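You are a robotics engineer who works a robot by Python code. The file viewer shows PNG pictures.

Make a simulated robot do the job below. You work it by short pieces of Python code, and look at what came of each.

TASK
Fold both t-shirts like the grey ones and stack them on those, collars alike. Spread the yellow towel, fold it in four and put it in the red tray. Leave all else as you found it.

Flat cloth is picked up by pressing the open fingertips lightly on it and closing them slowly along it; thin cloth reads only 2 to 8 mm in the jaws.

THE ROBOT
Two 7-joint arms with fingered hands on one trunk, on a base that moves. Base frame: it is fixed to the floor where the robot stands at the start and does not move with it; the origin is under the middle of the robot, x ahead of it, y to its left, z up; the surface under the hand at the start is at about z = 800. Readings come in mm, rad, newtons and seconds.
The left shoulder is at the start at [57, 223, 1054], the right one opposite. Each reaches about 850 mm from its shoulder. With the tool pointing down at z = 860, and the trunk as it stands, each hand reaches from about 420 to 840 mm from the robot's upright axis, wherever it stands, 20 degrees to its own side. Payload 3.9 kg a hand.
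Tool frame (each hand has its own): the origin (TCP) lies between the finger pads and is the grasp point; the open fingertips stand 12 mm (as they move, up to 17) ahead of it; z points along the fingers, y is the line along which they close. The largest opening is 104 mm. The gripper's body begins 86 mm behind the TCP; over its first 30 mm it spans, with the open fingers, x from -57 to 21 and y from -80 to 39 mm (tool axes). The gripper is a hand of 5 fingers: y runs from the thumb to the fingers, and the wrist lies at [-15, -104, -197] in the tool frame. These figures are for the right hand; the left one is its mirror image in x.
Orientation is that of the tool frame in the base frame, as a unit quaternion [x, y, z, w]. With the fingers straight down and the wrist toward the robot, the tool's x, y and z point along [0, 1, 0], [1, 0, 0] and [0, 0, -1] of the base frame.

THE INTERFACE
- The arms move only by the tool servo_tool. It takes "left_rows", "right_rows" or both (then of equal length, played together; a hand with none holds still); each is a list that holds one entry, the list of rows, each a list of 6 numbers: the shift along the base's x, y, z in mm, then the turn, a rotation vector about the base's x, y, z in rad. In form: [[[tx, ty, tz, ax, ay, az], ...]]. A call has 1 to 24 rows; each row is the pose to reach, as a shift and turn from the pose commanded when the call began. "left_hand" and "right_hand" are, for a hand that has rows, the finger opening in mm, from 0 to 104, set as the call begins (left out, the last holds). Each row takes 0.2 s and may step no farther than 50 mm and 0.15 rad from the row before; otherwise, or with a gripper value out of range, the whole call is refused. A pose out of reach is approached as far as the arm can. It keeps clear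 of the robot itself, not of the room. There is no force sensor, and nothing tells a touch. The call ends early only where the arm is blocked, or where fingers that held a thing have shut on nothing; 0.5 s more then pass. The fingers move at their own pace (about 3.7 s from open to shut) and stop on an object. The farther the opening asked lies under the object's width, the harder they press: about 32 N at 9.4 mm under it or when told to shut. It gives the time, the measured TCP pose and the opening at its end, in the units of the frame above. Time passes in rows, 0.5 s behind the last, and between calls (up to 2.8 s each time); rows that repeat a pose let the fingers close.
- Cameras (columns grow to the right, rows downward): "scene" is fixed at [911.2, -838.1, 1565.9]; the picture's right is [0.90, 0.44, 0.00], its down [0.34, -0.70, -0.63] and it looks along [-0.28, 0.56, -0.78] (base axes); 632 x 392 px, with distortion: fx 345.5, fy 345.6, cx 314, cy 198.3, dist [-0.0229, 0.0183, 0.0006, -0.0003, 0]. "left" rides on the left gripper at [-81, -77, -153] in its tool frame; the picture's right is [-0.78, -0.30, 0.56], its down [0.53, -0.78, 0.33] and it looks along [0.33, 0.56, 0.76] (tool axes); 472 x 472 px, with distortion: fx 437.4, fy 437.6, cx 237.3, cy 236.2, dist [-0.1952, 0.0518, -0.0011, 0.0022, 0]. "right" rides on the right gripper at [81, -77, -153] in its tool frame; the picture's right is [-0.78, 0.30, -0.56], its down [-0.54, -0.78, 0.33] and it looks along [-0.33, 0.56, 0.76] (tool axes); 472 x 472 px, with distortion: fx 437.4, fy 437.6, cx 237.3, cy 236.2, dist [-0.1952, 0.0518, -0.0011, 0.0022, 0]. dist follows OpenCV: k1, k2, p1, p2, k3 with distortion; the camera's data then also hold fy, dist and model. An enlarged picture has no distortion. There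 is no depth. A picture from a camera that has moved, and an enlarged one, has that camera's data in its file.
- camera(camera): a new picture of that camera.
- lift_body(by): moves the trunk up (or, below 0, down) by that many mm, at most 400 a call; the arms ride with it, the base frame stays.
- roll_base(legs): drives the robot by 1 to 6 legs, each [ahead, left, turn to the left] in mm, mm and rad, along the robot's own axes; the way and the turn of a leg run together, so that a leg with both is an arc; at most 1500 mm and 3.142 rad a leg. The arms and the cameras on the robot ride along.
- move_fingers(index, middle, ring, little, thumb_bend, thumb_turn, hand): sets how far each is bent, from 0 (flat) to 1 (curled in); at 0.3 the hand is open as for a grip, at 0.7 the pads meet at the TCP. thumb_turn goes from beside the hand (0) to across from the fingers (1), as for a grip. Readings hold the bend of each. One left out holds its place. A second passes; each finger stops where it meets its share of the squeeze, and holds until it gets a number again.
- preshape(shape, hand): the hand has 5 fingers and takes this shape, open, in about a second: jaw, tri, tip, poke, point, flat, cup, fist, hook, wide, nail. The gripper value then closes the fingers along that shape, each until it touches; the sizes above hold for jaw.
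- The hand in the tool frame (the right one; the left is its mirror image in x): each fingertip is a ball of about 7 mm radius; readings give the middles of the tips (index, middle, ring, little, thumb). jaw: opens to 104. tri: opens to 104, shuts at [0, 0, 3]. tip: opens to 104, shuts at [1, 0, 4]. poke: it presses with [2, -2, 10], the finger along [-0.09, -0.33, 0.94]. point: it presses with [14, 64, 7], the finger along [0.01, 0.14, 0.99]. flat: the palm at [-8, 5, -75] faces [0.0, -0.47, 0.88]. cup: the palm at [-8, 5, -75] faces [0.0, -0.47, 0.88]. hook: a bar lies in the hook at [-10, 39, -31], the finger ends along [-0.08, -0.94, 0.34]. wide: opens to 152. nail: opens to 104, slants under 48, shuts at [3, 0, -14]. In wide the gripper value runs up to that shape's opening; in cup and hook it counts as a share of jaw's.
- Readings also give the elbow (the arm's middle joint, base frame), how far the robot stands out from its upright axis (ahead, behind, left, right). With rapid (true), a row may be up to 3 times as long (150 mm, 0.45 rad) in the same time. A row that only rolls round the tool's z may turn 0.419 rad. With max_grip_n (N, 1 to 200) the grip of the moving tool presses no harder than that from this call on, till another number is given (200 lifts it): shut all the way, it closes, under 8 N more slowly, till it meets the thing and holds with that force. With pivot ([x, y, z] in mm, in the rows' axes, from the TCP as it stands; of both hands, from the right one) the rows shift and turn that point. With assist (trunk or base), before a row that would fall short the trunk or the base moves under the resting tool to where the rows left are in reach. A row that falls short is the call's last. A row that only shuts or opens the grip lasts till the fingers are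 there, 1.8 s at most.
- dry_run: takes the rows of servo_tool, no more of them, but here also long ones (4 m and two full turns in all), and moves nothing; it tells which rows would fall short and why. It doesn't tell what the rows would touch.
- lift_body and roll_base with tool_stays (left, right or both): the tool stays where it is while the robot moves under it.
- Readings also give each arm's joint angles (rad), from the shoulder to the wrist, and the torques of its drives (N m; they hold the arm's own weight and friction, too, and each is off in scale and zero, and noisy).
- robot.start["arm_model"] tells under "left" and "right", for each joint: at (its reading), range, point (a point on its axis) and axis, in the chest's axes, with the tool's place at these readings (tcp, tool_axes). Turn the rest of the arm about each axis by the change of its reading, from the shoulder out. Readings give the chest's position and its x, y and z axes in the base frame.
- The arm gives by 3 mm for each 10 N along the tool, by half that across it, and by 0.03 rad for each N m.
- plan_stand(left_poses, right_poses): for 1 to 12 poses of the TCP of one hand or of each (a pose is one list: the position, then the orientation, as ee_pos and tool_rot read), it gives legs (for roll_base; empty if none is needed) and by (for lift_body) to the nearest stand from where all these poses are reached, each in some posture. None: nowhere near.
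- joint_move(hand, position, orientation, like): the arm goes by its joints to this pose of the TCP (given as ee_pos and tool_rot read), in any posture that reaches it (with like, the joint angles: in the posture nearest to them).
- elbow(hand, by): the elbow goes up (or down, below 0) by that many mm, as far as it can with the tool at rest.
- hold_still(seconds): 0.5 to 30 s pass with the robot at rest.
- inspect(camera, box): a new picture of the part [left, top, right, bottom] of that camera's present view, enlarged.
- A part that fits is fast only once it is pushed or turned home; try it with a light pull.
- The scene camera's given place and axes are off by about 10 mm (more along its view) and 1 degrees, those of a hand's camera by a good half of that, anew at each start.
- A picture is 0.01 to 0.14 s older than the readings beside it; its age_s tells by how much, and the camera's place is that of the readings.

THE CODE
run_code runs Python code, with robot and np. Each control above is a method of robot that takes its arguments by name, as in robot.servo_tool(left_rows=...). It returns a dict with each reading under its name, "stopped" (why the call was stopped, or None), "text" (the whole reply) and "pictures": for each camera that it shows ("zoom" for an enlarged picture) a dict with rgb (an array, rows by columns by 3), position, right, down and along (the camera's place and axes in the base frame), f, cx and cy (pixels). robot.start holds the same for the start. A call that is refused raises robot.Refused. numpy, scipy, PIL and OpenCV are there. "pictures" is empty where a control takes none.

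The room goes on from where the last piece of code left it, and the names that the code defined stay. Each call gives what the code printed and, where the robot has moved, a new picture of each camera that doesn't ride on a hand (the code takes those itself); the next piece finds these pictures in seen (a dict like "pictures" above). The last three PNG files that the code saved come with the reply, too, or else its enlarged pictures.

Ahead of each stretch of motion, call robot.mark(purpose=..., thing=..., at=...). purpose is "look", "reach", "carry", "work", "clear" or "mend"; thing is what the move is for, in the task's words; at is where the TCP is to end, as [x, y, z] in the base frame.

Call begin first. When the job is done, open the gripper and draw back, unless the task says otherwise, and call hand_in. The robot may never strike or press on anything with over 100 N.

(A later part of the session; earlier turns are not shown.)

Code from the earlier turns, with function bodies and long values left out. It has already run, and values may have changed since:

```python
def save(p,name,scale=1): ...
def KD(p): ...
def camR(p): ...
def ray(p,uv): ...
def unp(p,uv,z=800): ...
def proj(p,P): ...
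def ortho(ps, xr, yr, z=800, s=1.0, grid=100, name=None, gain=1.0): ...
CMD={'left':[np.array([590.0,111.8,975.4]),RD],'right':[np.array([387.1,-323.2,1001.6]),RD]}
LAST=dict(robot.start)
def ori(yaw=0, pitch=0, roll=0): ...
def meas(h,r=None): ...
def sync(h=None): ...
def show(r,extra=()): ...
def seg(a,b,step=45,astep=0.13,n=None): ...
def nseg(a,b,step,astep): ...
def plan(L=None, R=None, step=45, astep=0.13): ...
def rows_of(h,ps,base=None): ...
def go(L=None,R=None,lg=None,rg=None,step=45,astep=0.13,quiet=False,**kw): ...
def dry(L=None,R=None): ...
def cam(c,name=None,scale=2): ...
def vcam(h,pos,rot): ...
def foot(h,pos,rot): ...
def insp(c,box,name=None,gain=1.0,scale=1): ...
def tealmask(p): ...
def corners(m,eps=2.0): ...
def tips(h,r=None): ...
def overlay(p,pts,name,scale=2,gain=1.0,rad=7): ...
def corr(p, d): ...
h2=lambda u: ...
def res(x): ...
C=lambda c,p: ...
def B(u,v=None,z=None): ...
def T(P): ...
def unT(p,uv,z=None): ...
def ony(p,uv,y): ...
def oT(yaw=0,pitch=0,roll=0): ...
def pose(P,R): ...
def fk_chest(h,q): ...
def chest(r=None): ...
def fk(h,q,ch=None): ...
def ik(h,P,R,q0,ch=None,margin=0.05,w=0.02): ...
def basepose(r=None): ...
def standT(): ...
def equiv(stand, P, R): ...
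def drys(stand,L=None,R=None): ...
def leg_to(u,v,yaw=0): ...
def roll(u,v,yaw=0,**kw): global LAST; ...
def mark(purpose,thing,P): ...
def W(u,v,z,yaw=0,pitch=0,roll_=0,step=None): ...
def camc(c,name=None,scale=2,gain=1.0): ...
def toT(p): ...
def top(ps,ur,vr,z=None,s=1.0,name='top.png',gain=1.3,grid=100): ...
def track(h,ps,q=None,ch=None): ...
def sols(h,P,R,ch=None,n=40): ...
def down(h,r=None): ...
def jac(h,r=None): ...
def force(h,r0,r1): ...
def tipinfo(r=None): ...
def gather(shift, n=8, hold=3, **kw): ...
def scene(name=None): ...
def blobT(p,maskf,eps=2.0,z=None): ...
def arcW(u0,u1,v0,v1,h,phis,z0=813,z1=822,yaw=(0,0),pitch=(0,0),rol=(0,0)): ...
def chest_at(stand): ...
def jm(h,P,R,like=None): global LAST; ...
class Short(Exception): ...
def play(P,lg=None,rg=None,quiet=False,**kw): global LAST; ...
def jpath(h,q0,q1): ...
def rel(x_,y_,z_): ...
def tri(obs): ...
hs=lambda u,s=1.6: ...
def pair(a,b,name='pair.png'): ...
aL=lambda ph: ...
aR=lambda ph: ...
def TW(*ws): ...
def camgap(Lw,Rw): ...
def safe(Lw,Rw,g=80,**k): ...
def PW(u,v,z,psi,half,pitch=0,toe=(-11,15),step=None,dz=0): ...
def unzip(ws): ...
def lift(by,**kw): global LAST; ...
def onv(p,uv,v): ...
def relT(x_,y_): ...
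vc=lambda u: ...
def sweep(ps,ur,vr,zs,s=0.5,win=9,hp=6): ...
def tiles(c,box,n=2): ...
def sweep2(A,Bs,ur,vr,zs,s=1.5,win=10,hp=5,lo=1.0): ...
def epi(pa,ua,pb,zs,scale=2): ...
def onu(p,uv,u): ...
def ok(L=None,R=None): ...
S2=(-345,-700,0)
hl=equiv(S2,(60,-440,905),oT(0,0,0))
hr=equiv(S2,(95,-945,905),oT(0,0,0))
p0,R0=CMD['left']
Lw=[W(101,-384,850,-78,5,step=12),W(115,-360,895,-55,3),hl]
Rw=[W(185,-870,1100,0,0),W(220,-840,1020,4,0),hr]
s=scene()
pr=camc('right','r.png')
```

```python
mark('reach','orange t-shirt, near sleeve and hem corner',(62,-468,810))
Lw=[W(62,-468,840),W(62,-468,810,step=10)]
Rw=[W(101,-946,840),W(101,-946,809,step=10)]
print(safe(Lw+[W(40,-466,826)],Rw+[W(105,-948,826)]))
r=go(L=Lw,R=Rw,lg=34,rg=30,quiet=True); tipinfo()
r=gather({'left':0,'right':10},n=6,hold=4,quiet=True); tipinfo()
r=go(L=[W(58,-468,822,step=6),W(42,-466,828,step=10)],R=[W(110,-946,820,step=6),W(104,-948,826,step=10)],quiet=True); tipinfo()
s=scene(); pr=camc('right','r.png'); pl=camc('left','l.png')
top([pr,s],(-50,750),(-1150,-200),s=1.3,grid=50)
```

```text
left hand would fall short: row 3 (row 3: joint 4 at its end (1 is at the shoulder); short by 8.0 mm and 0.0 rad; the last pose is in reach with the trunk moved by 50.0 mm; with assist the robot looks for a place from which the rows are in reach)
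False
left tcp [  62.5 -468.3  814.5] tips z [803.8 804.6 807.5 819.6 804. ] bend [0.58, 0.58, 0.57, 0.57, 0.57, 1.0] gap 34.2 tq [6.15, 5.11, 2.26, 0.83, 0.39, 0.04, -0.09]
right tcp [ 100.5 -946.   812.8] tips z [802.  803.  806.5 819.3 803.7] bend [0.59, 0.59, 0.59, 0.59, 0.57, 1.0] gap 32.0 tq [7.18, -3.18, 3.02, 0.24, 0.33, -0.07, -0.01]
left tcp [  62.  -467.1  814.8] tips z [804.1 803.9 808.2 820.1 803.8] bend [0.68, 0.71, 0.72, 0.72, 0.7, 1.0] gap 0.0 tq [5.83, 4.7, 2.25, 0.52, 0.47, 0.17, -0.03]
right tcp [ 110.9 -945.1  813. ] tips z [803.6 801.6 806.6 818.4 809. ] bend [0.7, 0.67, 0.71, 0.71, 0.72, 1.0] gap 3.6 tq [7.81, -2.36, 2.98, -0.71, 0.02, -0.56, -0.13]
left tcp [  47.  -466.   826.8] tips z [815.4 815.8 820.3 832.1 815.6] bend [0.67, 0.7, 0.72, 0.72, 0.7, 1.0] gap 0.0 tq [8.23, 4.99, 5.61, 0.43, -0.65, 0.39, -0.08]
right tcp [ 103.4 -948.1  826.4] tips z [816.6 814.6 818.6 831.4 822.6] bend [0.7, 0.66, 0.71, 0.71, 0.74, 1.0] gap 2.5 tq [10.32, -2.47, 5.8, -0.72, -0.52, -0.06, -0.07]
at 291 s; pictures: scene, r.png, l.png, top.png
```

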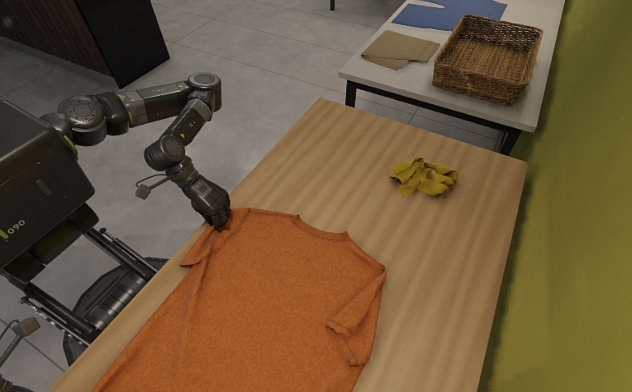

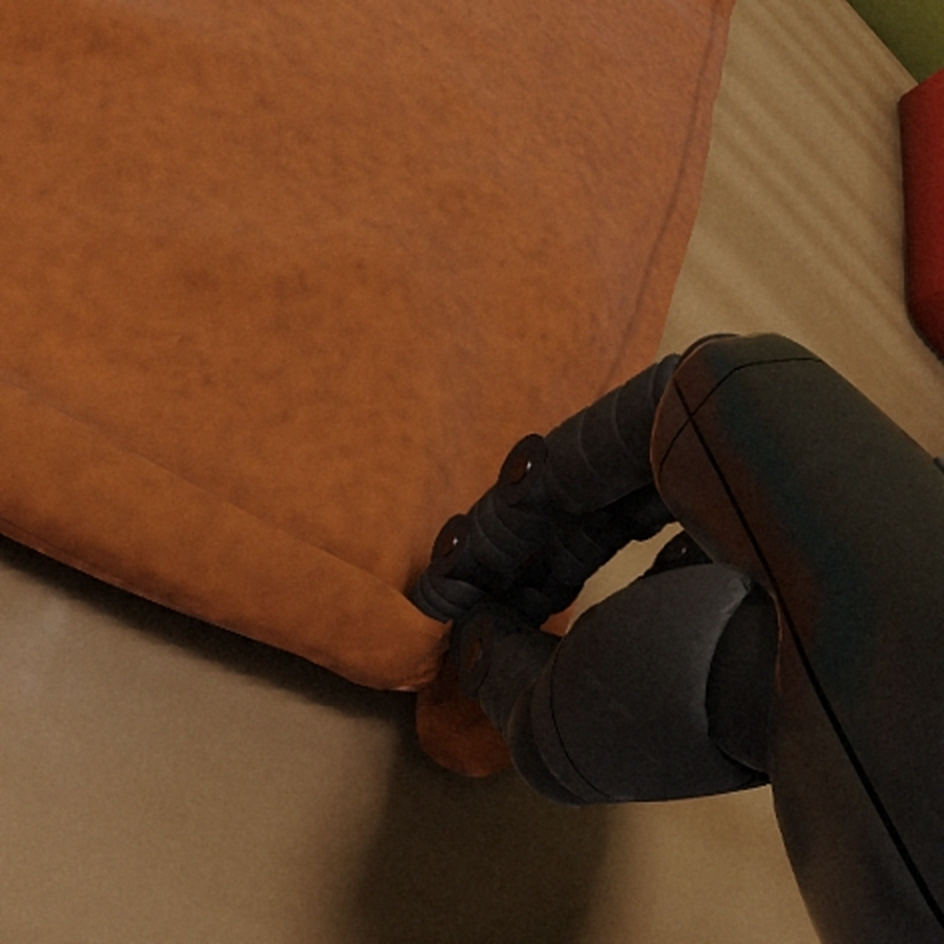

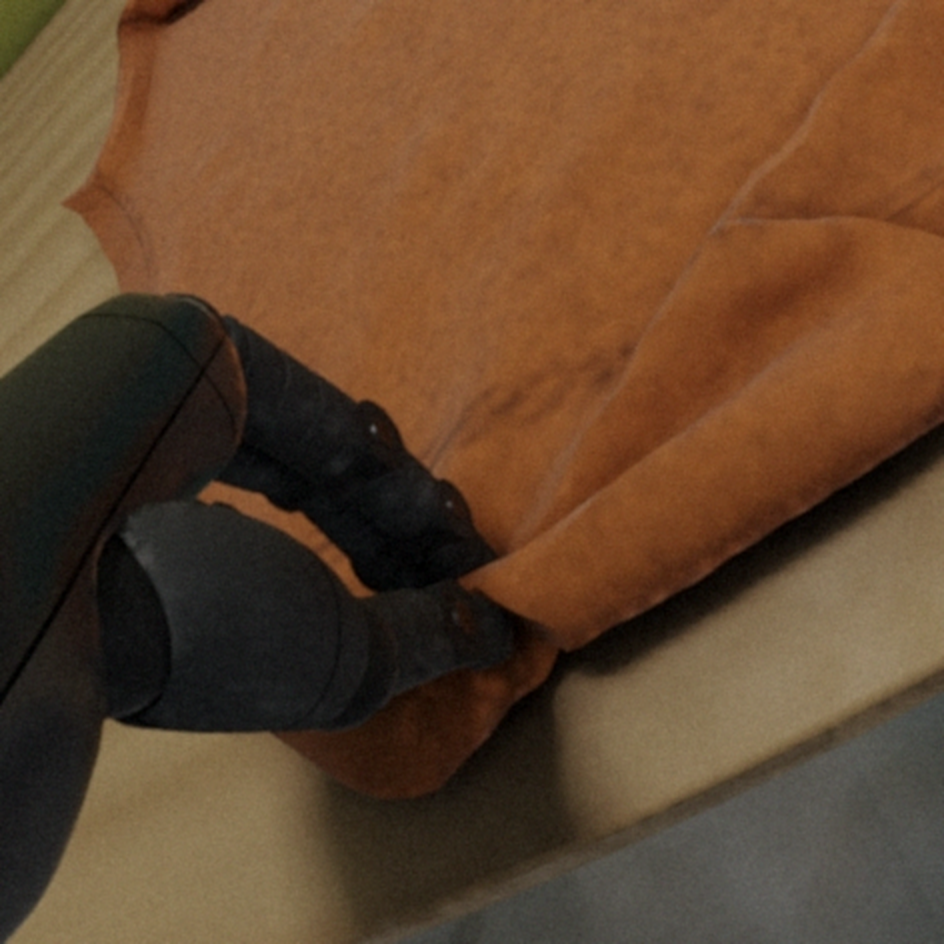

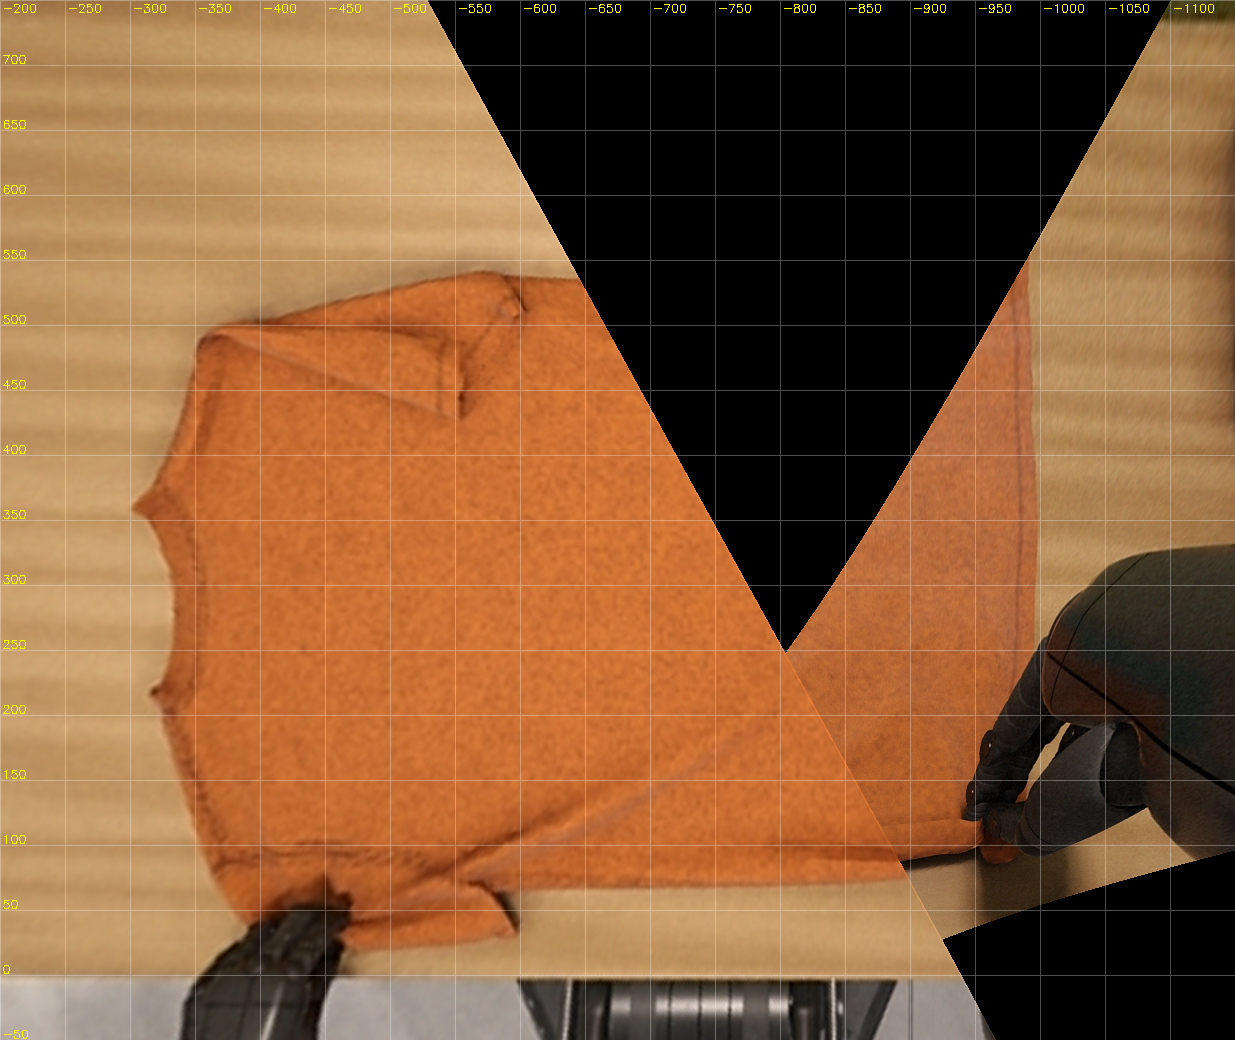

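```python
ph=[30,60,90,120,150,180]
Lw=arcW(47,256,-466,-463,78,ph,z0=827,z1=828,pitch=(0,-40))
Rw=arcW(104,212,-948,-950,22,ph,z0=826,z1=826,pitch=(0,-40))
if safe(Lw,Rw):
    mark('work','orange t-shirt, fold near side in',(256,-463,828))
    r=go(L=Lw,R=Rw,step=35,quiet=True); tipinfo()
s=scene(); pr=camc('right','r.png'); pl=camc('left','l.png')
top([pr,s],(-50,750),(-1150,-200),s=1.3,grid=50)
```

```text
left tcp [ 261.8 -463.9  826.4] tips z [808.2 812.9 819.1 827.5 819.2] bend [0.67, 0.7, 0.72, 0.72, 0.7, 1.0] gap 0.0 tq [19.42, 1.36, 4.04, 1.93, -0.08, 0.18, -0.01]
right tcp [ 211.7 -950.2  826.4] tips z [812.7 808.2 817.2 824.5 818.6] bend [0.7, 0.66, 0.71, 0.71, 0.75, 1.0] gap 2.5 tq [18.06, -1.63, 5.22, -1.67, -0.06, -0.08, -0.02]
at 295 s; pictures: scene, r.png, l.png, top.png
```

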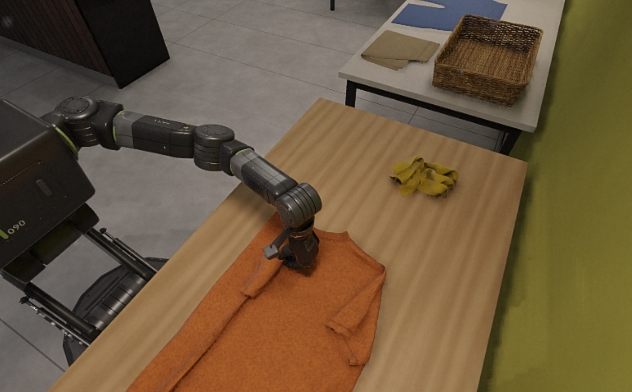

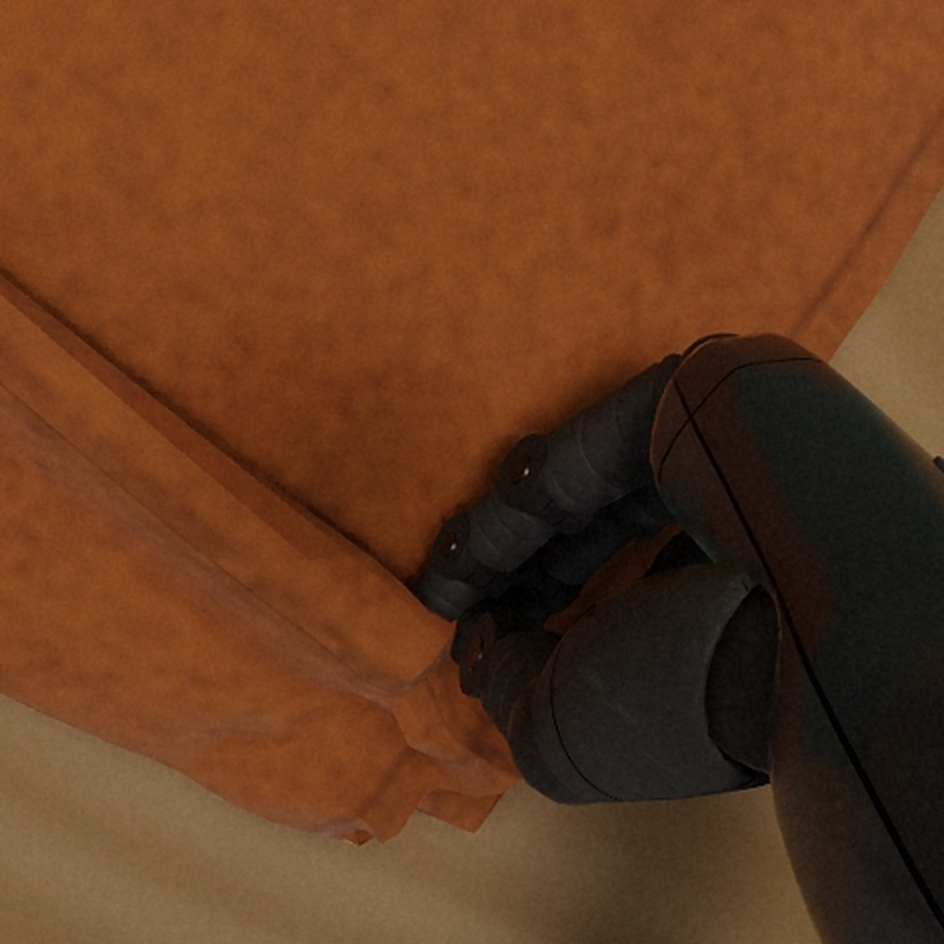

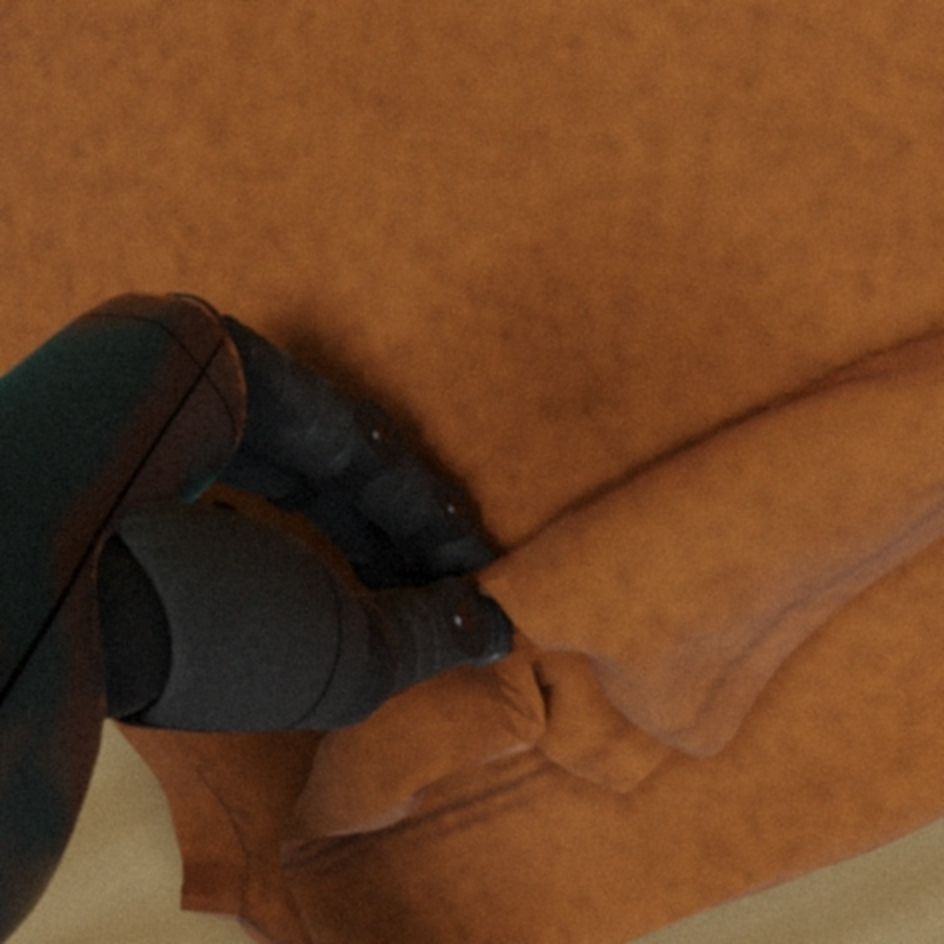

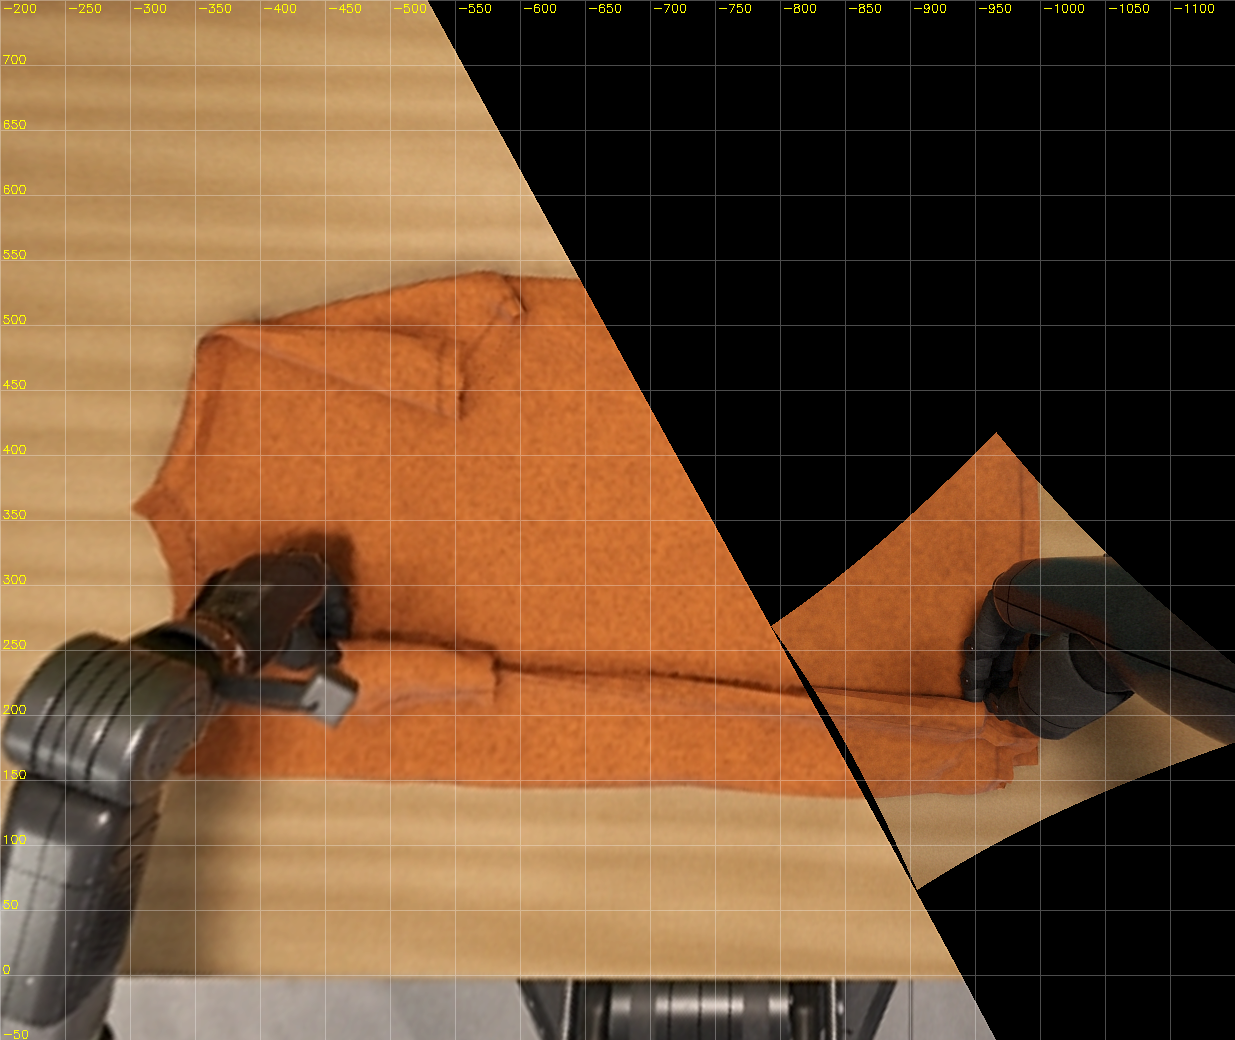

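```python
print(T(CMD['left'][0]),T(CMD['right'][0]))
l0=T(CMD['left'][0])
Lw=[W(l0[0]+2,-463,833,0,-40),W(l0[0]+4,-463,828,0,-40)]
Rw=[W(236,-951,836,0,-40),W(258,-951,826,0,-40)]
if safe(Lw,Rw):
    mark('work','orange t-shirt, fold near side in',(258,-951,826))
    r=go(L=Lw,R=Rw,step=15,quiet=True); tipinfo()
s=scene(); pr=camc('right','r.png'); pl=camc('left','l.png')
top([pr,s],(-50,750),(-1150,-200),s=1.3,grid=50)
```

```text
[ 256. -463.  828.] [ 212. -950.  826.]
left tcp [ 265.2 -463.5  826.9] tips z [808.7 813.4 819.6 828.1 819.7] bend [0.67, 0.7, 0.72, 0.72, 0.7, 1.0] gap 0.0 tq [19.12, 1.18, 4.53, 2.12, 0.0, 0.1, 0.01]
right tcp [ 258.5 -951.   825.7] tips z [812.  807.5 816.4 823.8 817.9] bend [0.7, 0.66, 0.71, 0.71, 0.75, 1.0] gap 2.5 tq [19.67, -0.73, 4.18, -1.67, 0.03, -0.11, -0.03]
at 297 s; pictures: scene, r.png, l.png, top.png
```

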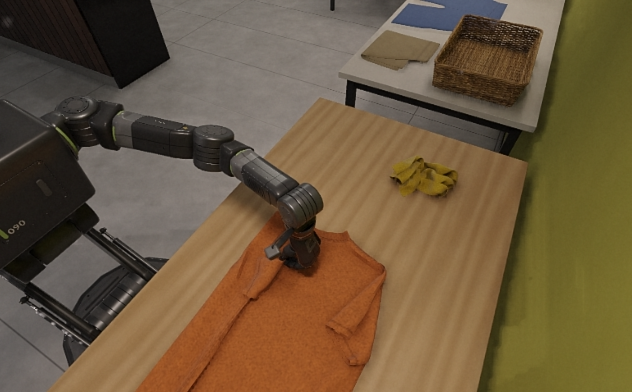

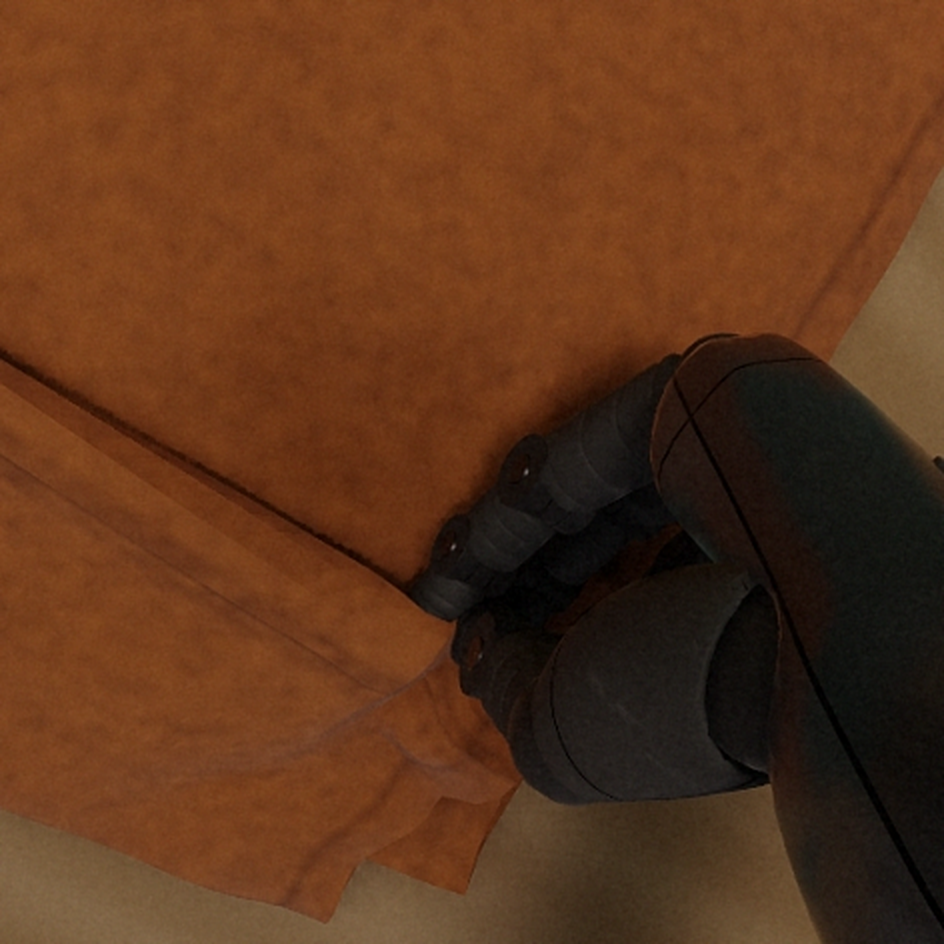

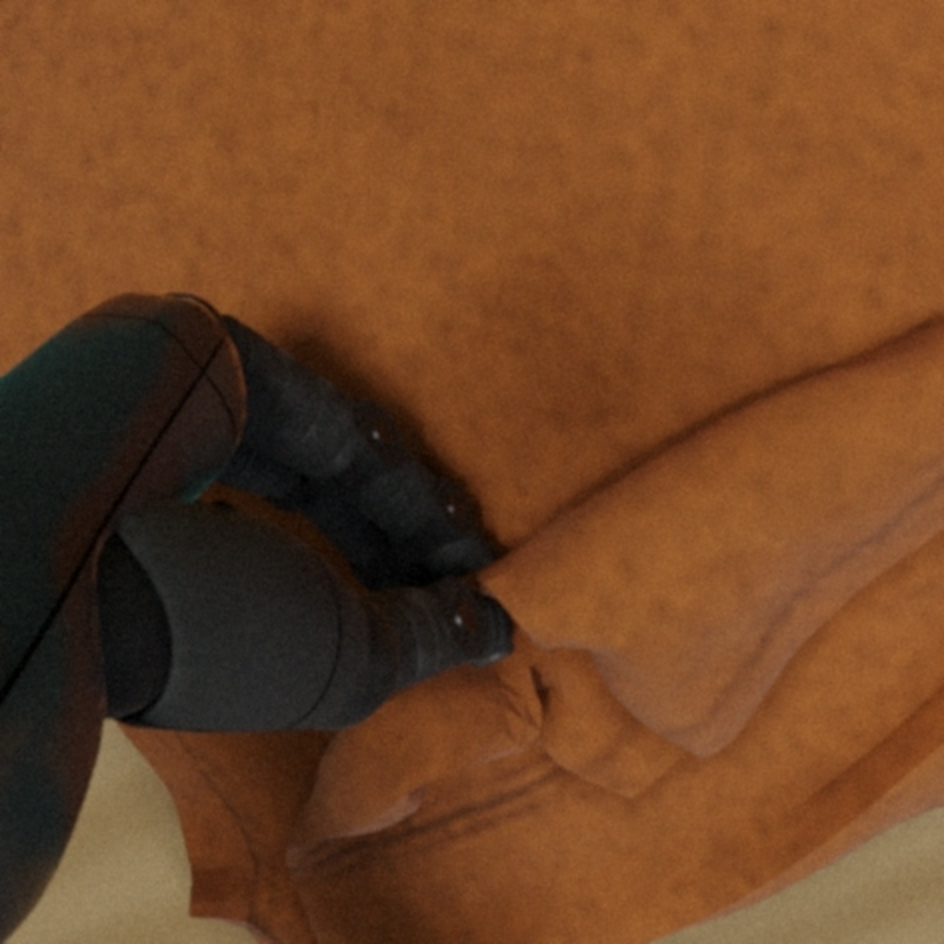

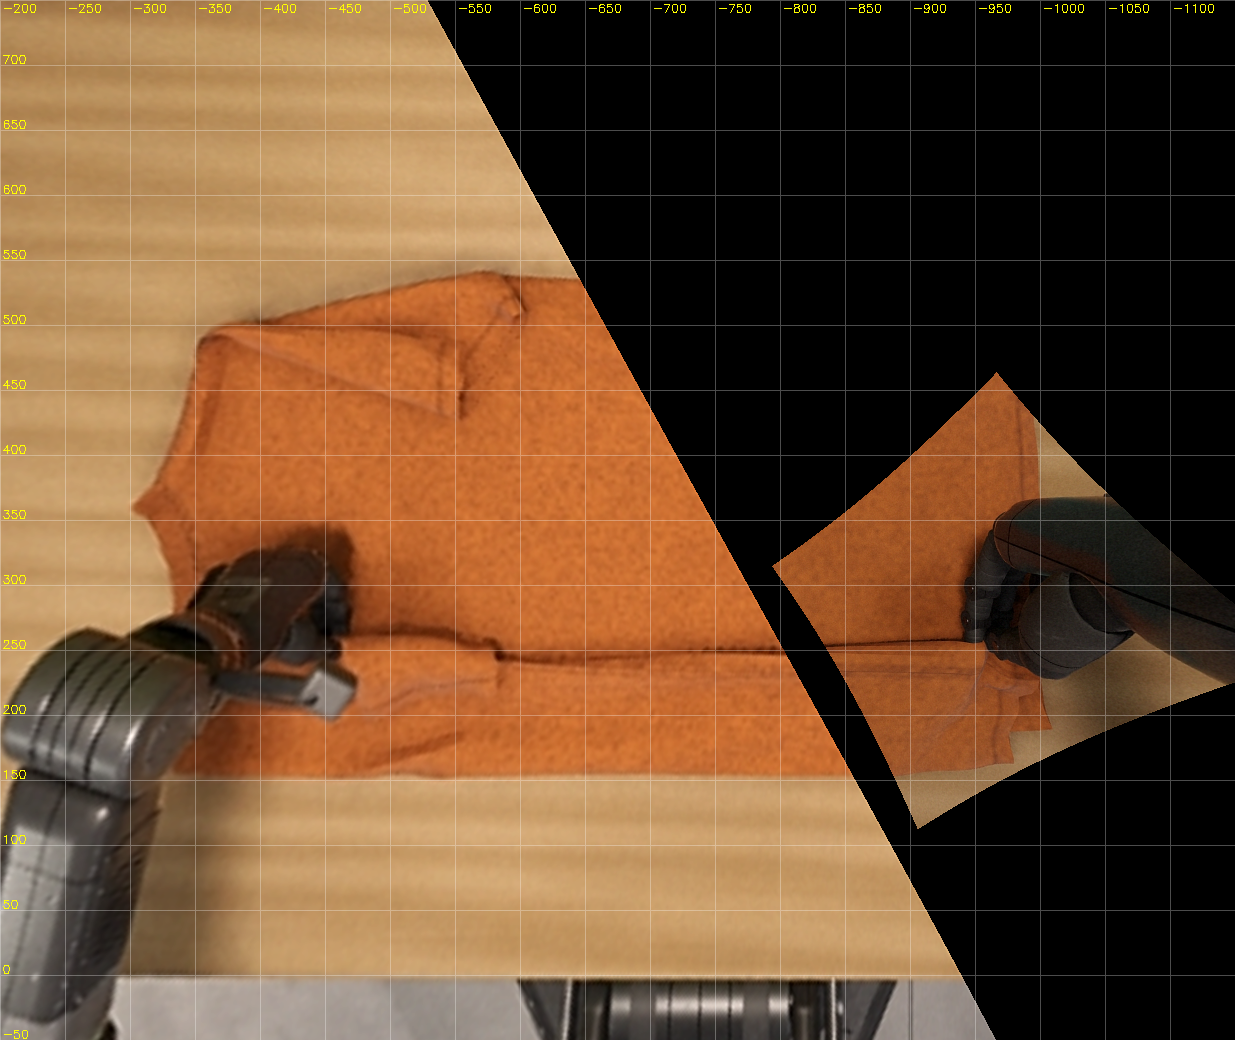

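```python
S3=(-200,-690,0)
drys(S3,L=TW(W(488,-412,890),W(488,-412,810),W(430,-412,850,0,20),W(370,-412,828,0,40)),R=TW(W(525,-955,890),W(525,-955,810),W(440,-955,850,0,20),W(350,-955,826,0,40)))
Lw=[W(262,-463,830,0,-36,step=8),W(266,-463,836,0,-20,step=8),W(272,-463,836,0,0),W(318,-460,838,0,0,step=25),W(345,-432,895,0,0)]
Rw=[W(260,-951,829,0,-36,step=8),W(264,-951,834,0,-20,step=8),W(270,-951,830,0,0),W(320,-951,828,0,0,step=25),W(378,-965,895,0,0)]
print(safe(Lw,Rw))
```

```text
(-200, -690, 0) every row is in reach
True
at 297 s; pictures: scene
```

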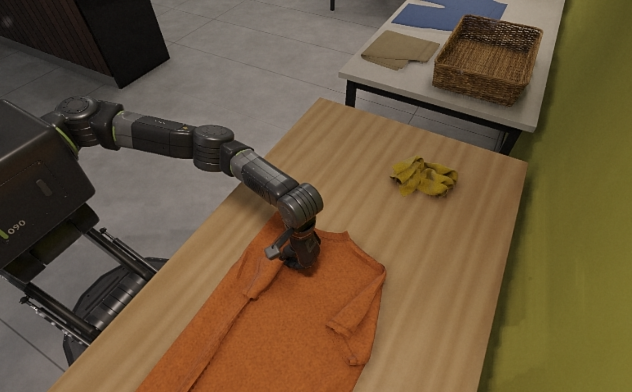

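```python
mark('clear','orange t-shirt',(345,-432,895))
P=plan(Lw,Rw)
for h in P: P[h]=[P[h][0]]*2+list(P[h])
r=play(P,lg=56,rg=56,quiet=True)
mark('reach','orange t-shirt, far shoulder and hem corner',(489,-417,895))
roll(*S3)
s=scene(); pr=camc('right','r.png'); pl=camc('left','l.png')
top([pr,s],(-50,750),(-1150,-200),s=1.3,grid=50)
```

```text
t=302.0 stopped=None
 left pos [880.1, -447.6, 894.1] gap 56.9  elbow [518.0, -286.0, 1009.0] err [0. 0. 0.]
 right pos [875.8, -979.9, 895.2] gap 56.9  elbow [480.0, -1086.0, 1100.0] err [0. 0. 0.]
 base [170.3, -673.3, -0.059] chest [190.9, -675.4, 1059.3] trunk [-177.0, 214.0]
stand (array([-202.1, -686.3]), np.float64(-0.03))
at 302 s; pictures: scene, r.png, l.png, top.png
```

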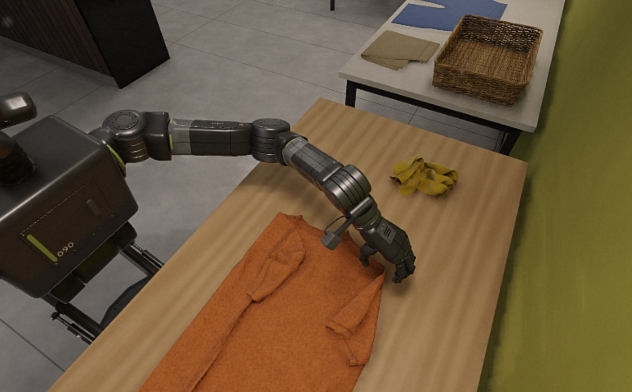

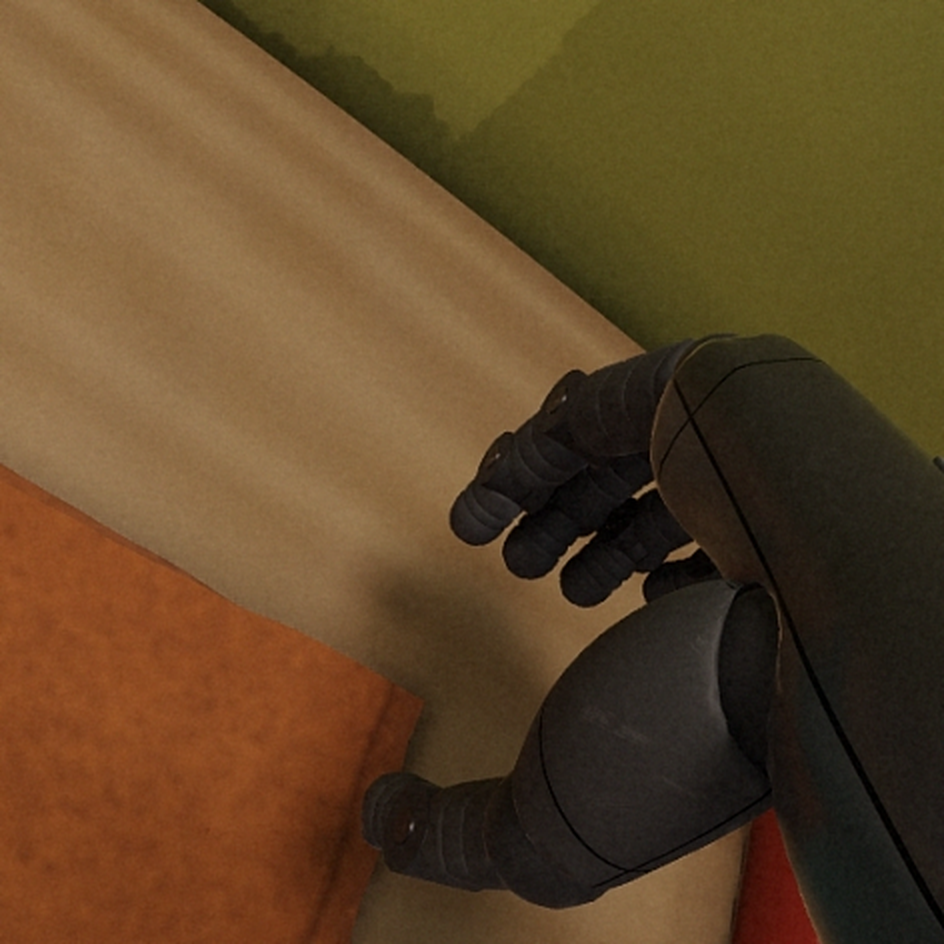

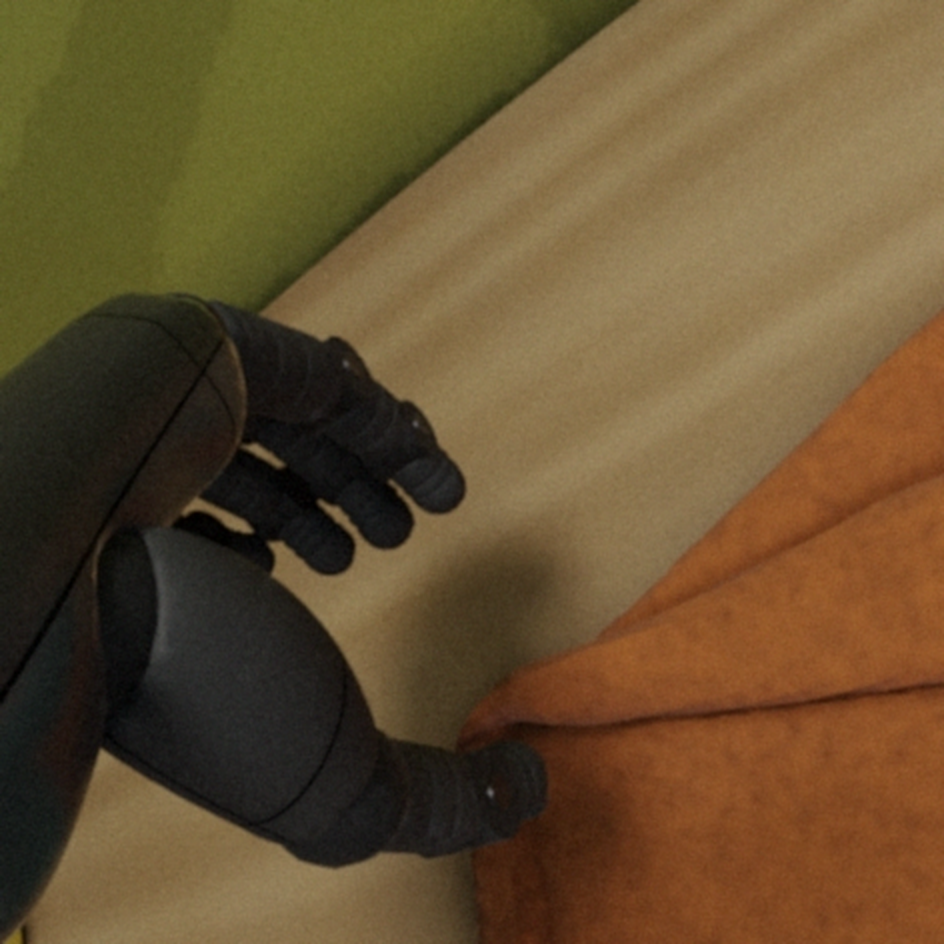

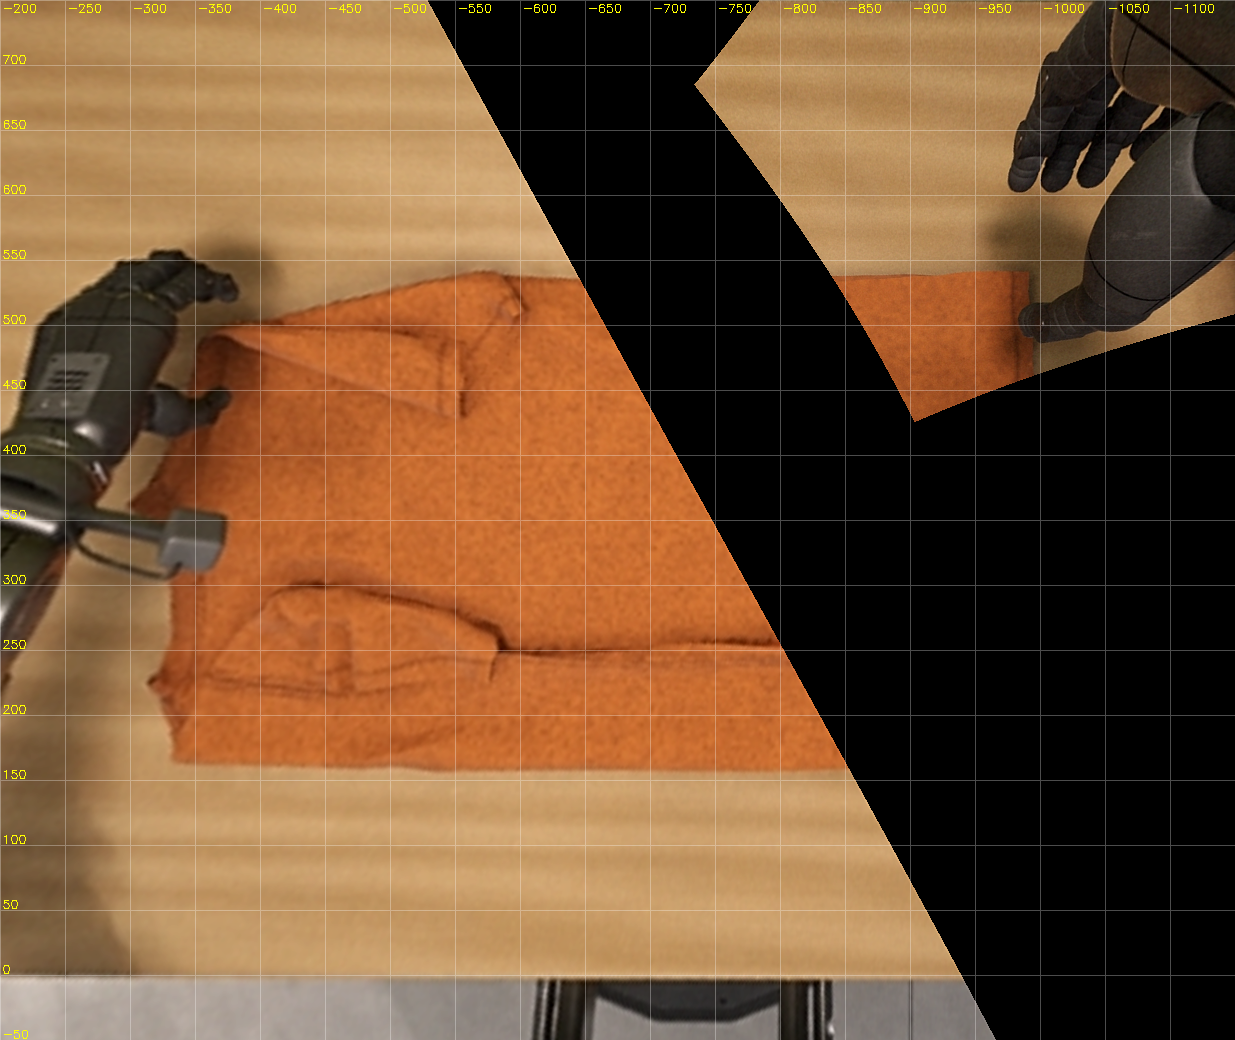

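```python
mark('reach','orange t-shirt, far shoulder and hem corner',(485,-412,810))
Lw=[W(485,-412,842,step=18),W(485,-412,810,step=10)]
Rw=[W(514,-956,842,step=18),W(514,-956,809,step=10)]
if safe(Lw,Rw):
    r=go(L=Lw,R=Rw,lg=30,rg=30,quiet=True); tipinfo()
    r=gather({'left':-10,'right':-10},n=6,hold=4,quiet=True); tipinfo()
    r=go(L=[W(475,-412,827,step=6)],R=[W(504,-957,826,step=6)],quiet=True); tipinfo()
s=scene(); pr=camc('right','r.png'); pl=camc('left','l.png')
```

```text
left tcp [ 485.1 -412.3  812.4] tips z [801.8 800.8 805.9 816.5 801.7] bend [0.59, 0.58, 0.58, 0.59, 0.58, 1.0] gap 30.2 tq [14.54, 1.76, 4.9, 1.04, -0.07, 0.28, -0.07]
right tcp [ 514.4 -955.9  813. ] tips z [802.6 801.6 805.6 818.  802.5] bend [0.59, 0.58, 0.59, 0.58, 0.58, 1.0] gap 29.9 tq [13.98, -2.52, 3.81, -1.38, 0.21, 0.01, -0.11]
left tcp [ 475.5 -412.7  813. ] tips z [800.8 801.5 805.9 818.1 802.5] bend [0.69, 0.7, 0.72, 0.72, 0.69, 1.0] gap 0.0 tq [14.0, 2.38, 4.87, 0.96, -0.2, 0.44, -0.09]
right tcp [ 504.7 -955.3  813.2] tips z [802.2 801.8 806.  818.3 803.2] bend [0.7, 0.71, 0.72, 0.72, 0.69, 1.0] gap 0.0 tq [13.83, -1.67, 3.52, -1.07, 0.08, -0.06, -0.03]
left tcp [ 475.5 -412.4  827.4] tips z [815.2 815.1 820.3 832.4 817. ] bend [0.69, 0.7, 0.72, 0.72, 0.69, 1.0] gap 0.0 tq [17.66, 2.14, 7.04, 0.86, -0.51, 0.67, -0.03]
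right tcp [ 503.9 -956.5  826.1] tips z [815.1 814.7 818.9 831.2 816.1] bend [0.7, 0.71, 0.72, 0.72, 0.69, 1.0] gap 0.0 tq [18.85, -1.14, 5.72, -1.85, -0.36, 0.38, -0.04]
at 307 s; pictures: scene, r.png, l.png
```

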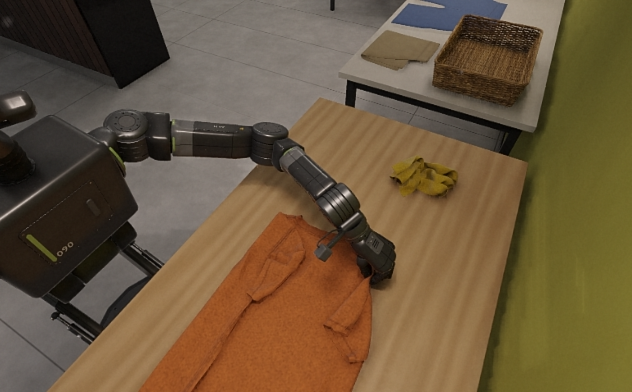

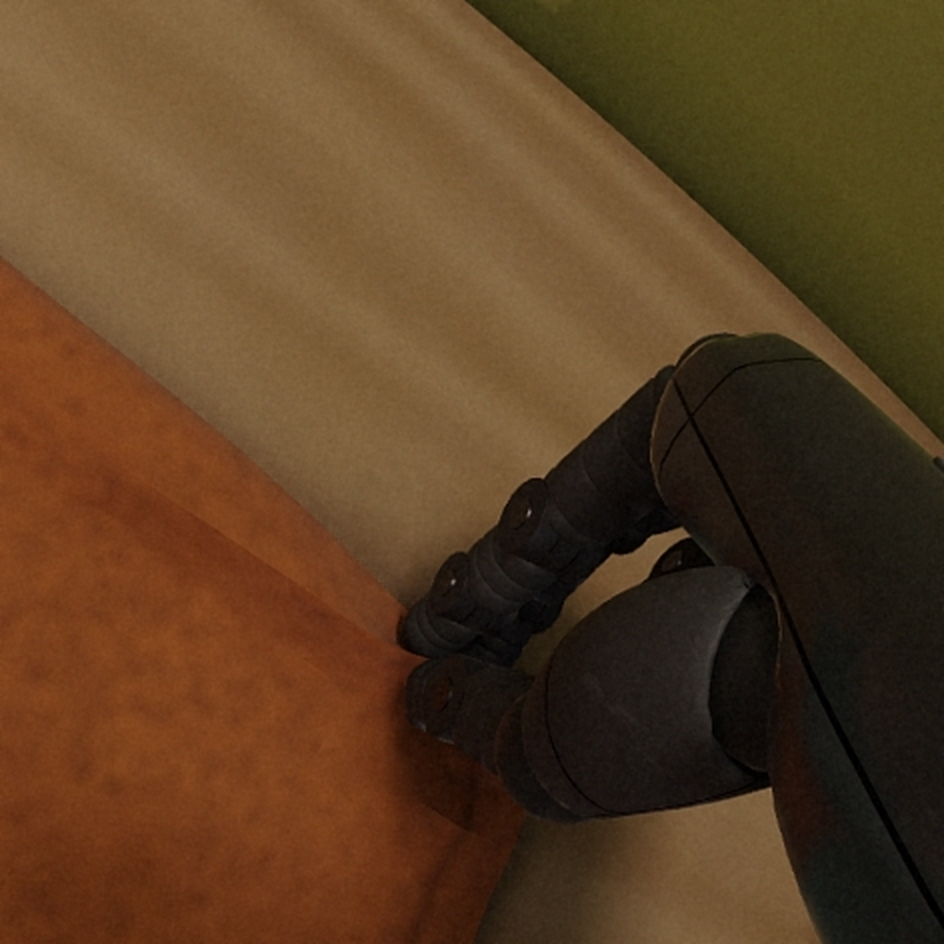

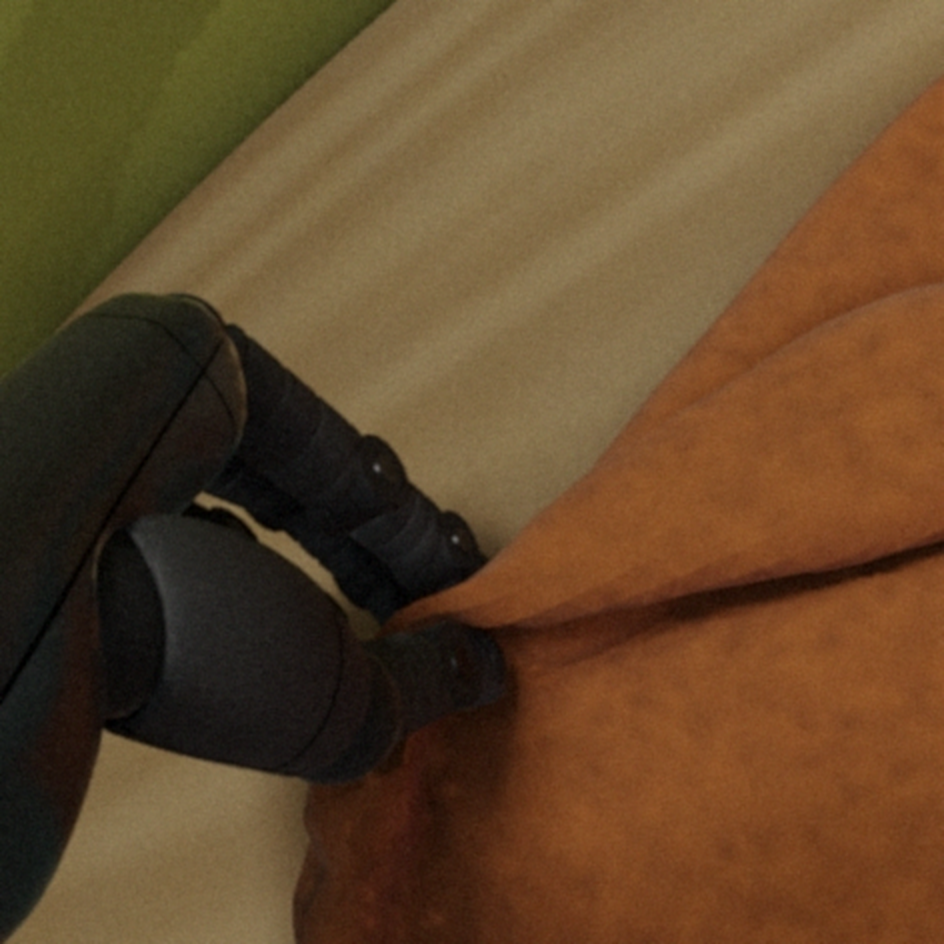

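```python
ph=[30,60,90,120,150,180]
Lw=arcW(475,390,-412,-411,20,ph,z0=827,z1=830,pitch=(0,40))
Rw=arcW(504,370,-957,-959,40,ph,z0=826,z1=826,pitch=(0,40))
if safe(Lw,Rw):
    mark('work','orange t-shirt, fold far side in',(390,-411,830))
    r=go(L=Lw,R=Rw,step=30,quiet=True); tipinfo()
s=scene(); pr=camc('right','r.png'); pl=camc('left','l.png')
top([pr,s],(-50,750),(-1150,-200),s=1.3,grid=50)
```

```text
left tcp [ 390.1 -411.4  830.3] tips z [822.4 822.7 822.9 833.8 814.7] bend [0.68, 0.69, 0.72, 0.72, 0.69, 1.0] gap 0.0 tq [11.18, 6.68, 6.67, 1.41, -0.83, 0.26, -0.08]
right tcp [ 369.9 -958.9  825.6] tips z [818.  817.2 819.1 829.2 809.9] bend [0.7, 0.71, 0.72, 0.72, 0.69, 1.0] gap 0.0 tq [10.26, 0.66, 6.04, 0.67, -0.8, -0.48, 0.0]
at 310 s; pictures: scene, r.png, l.png, top.png
```

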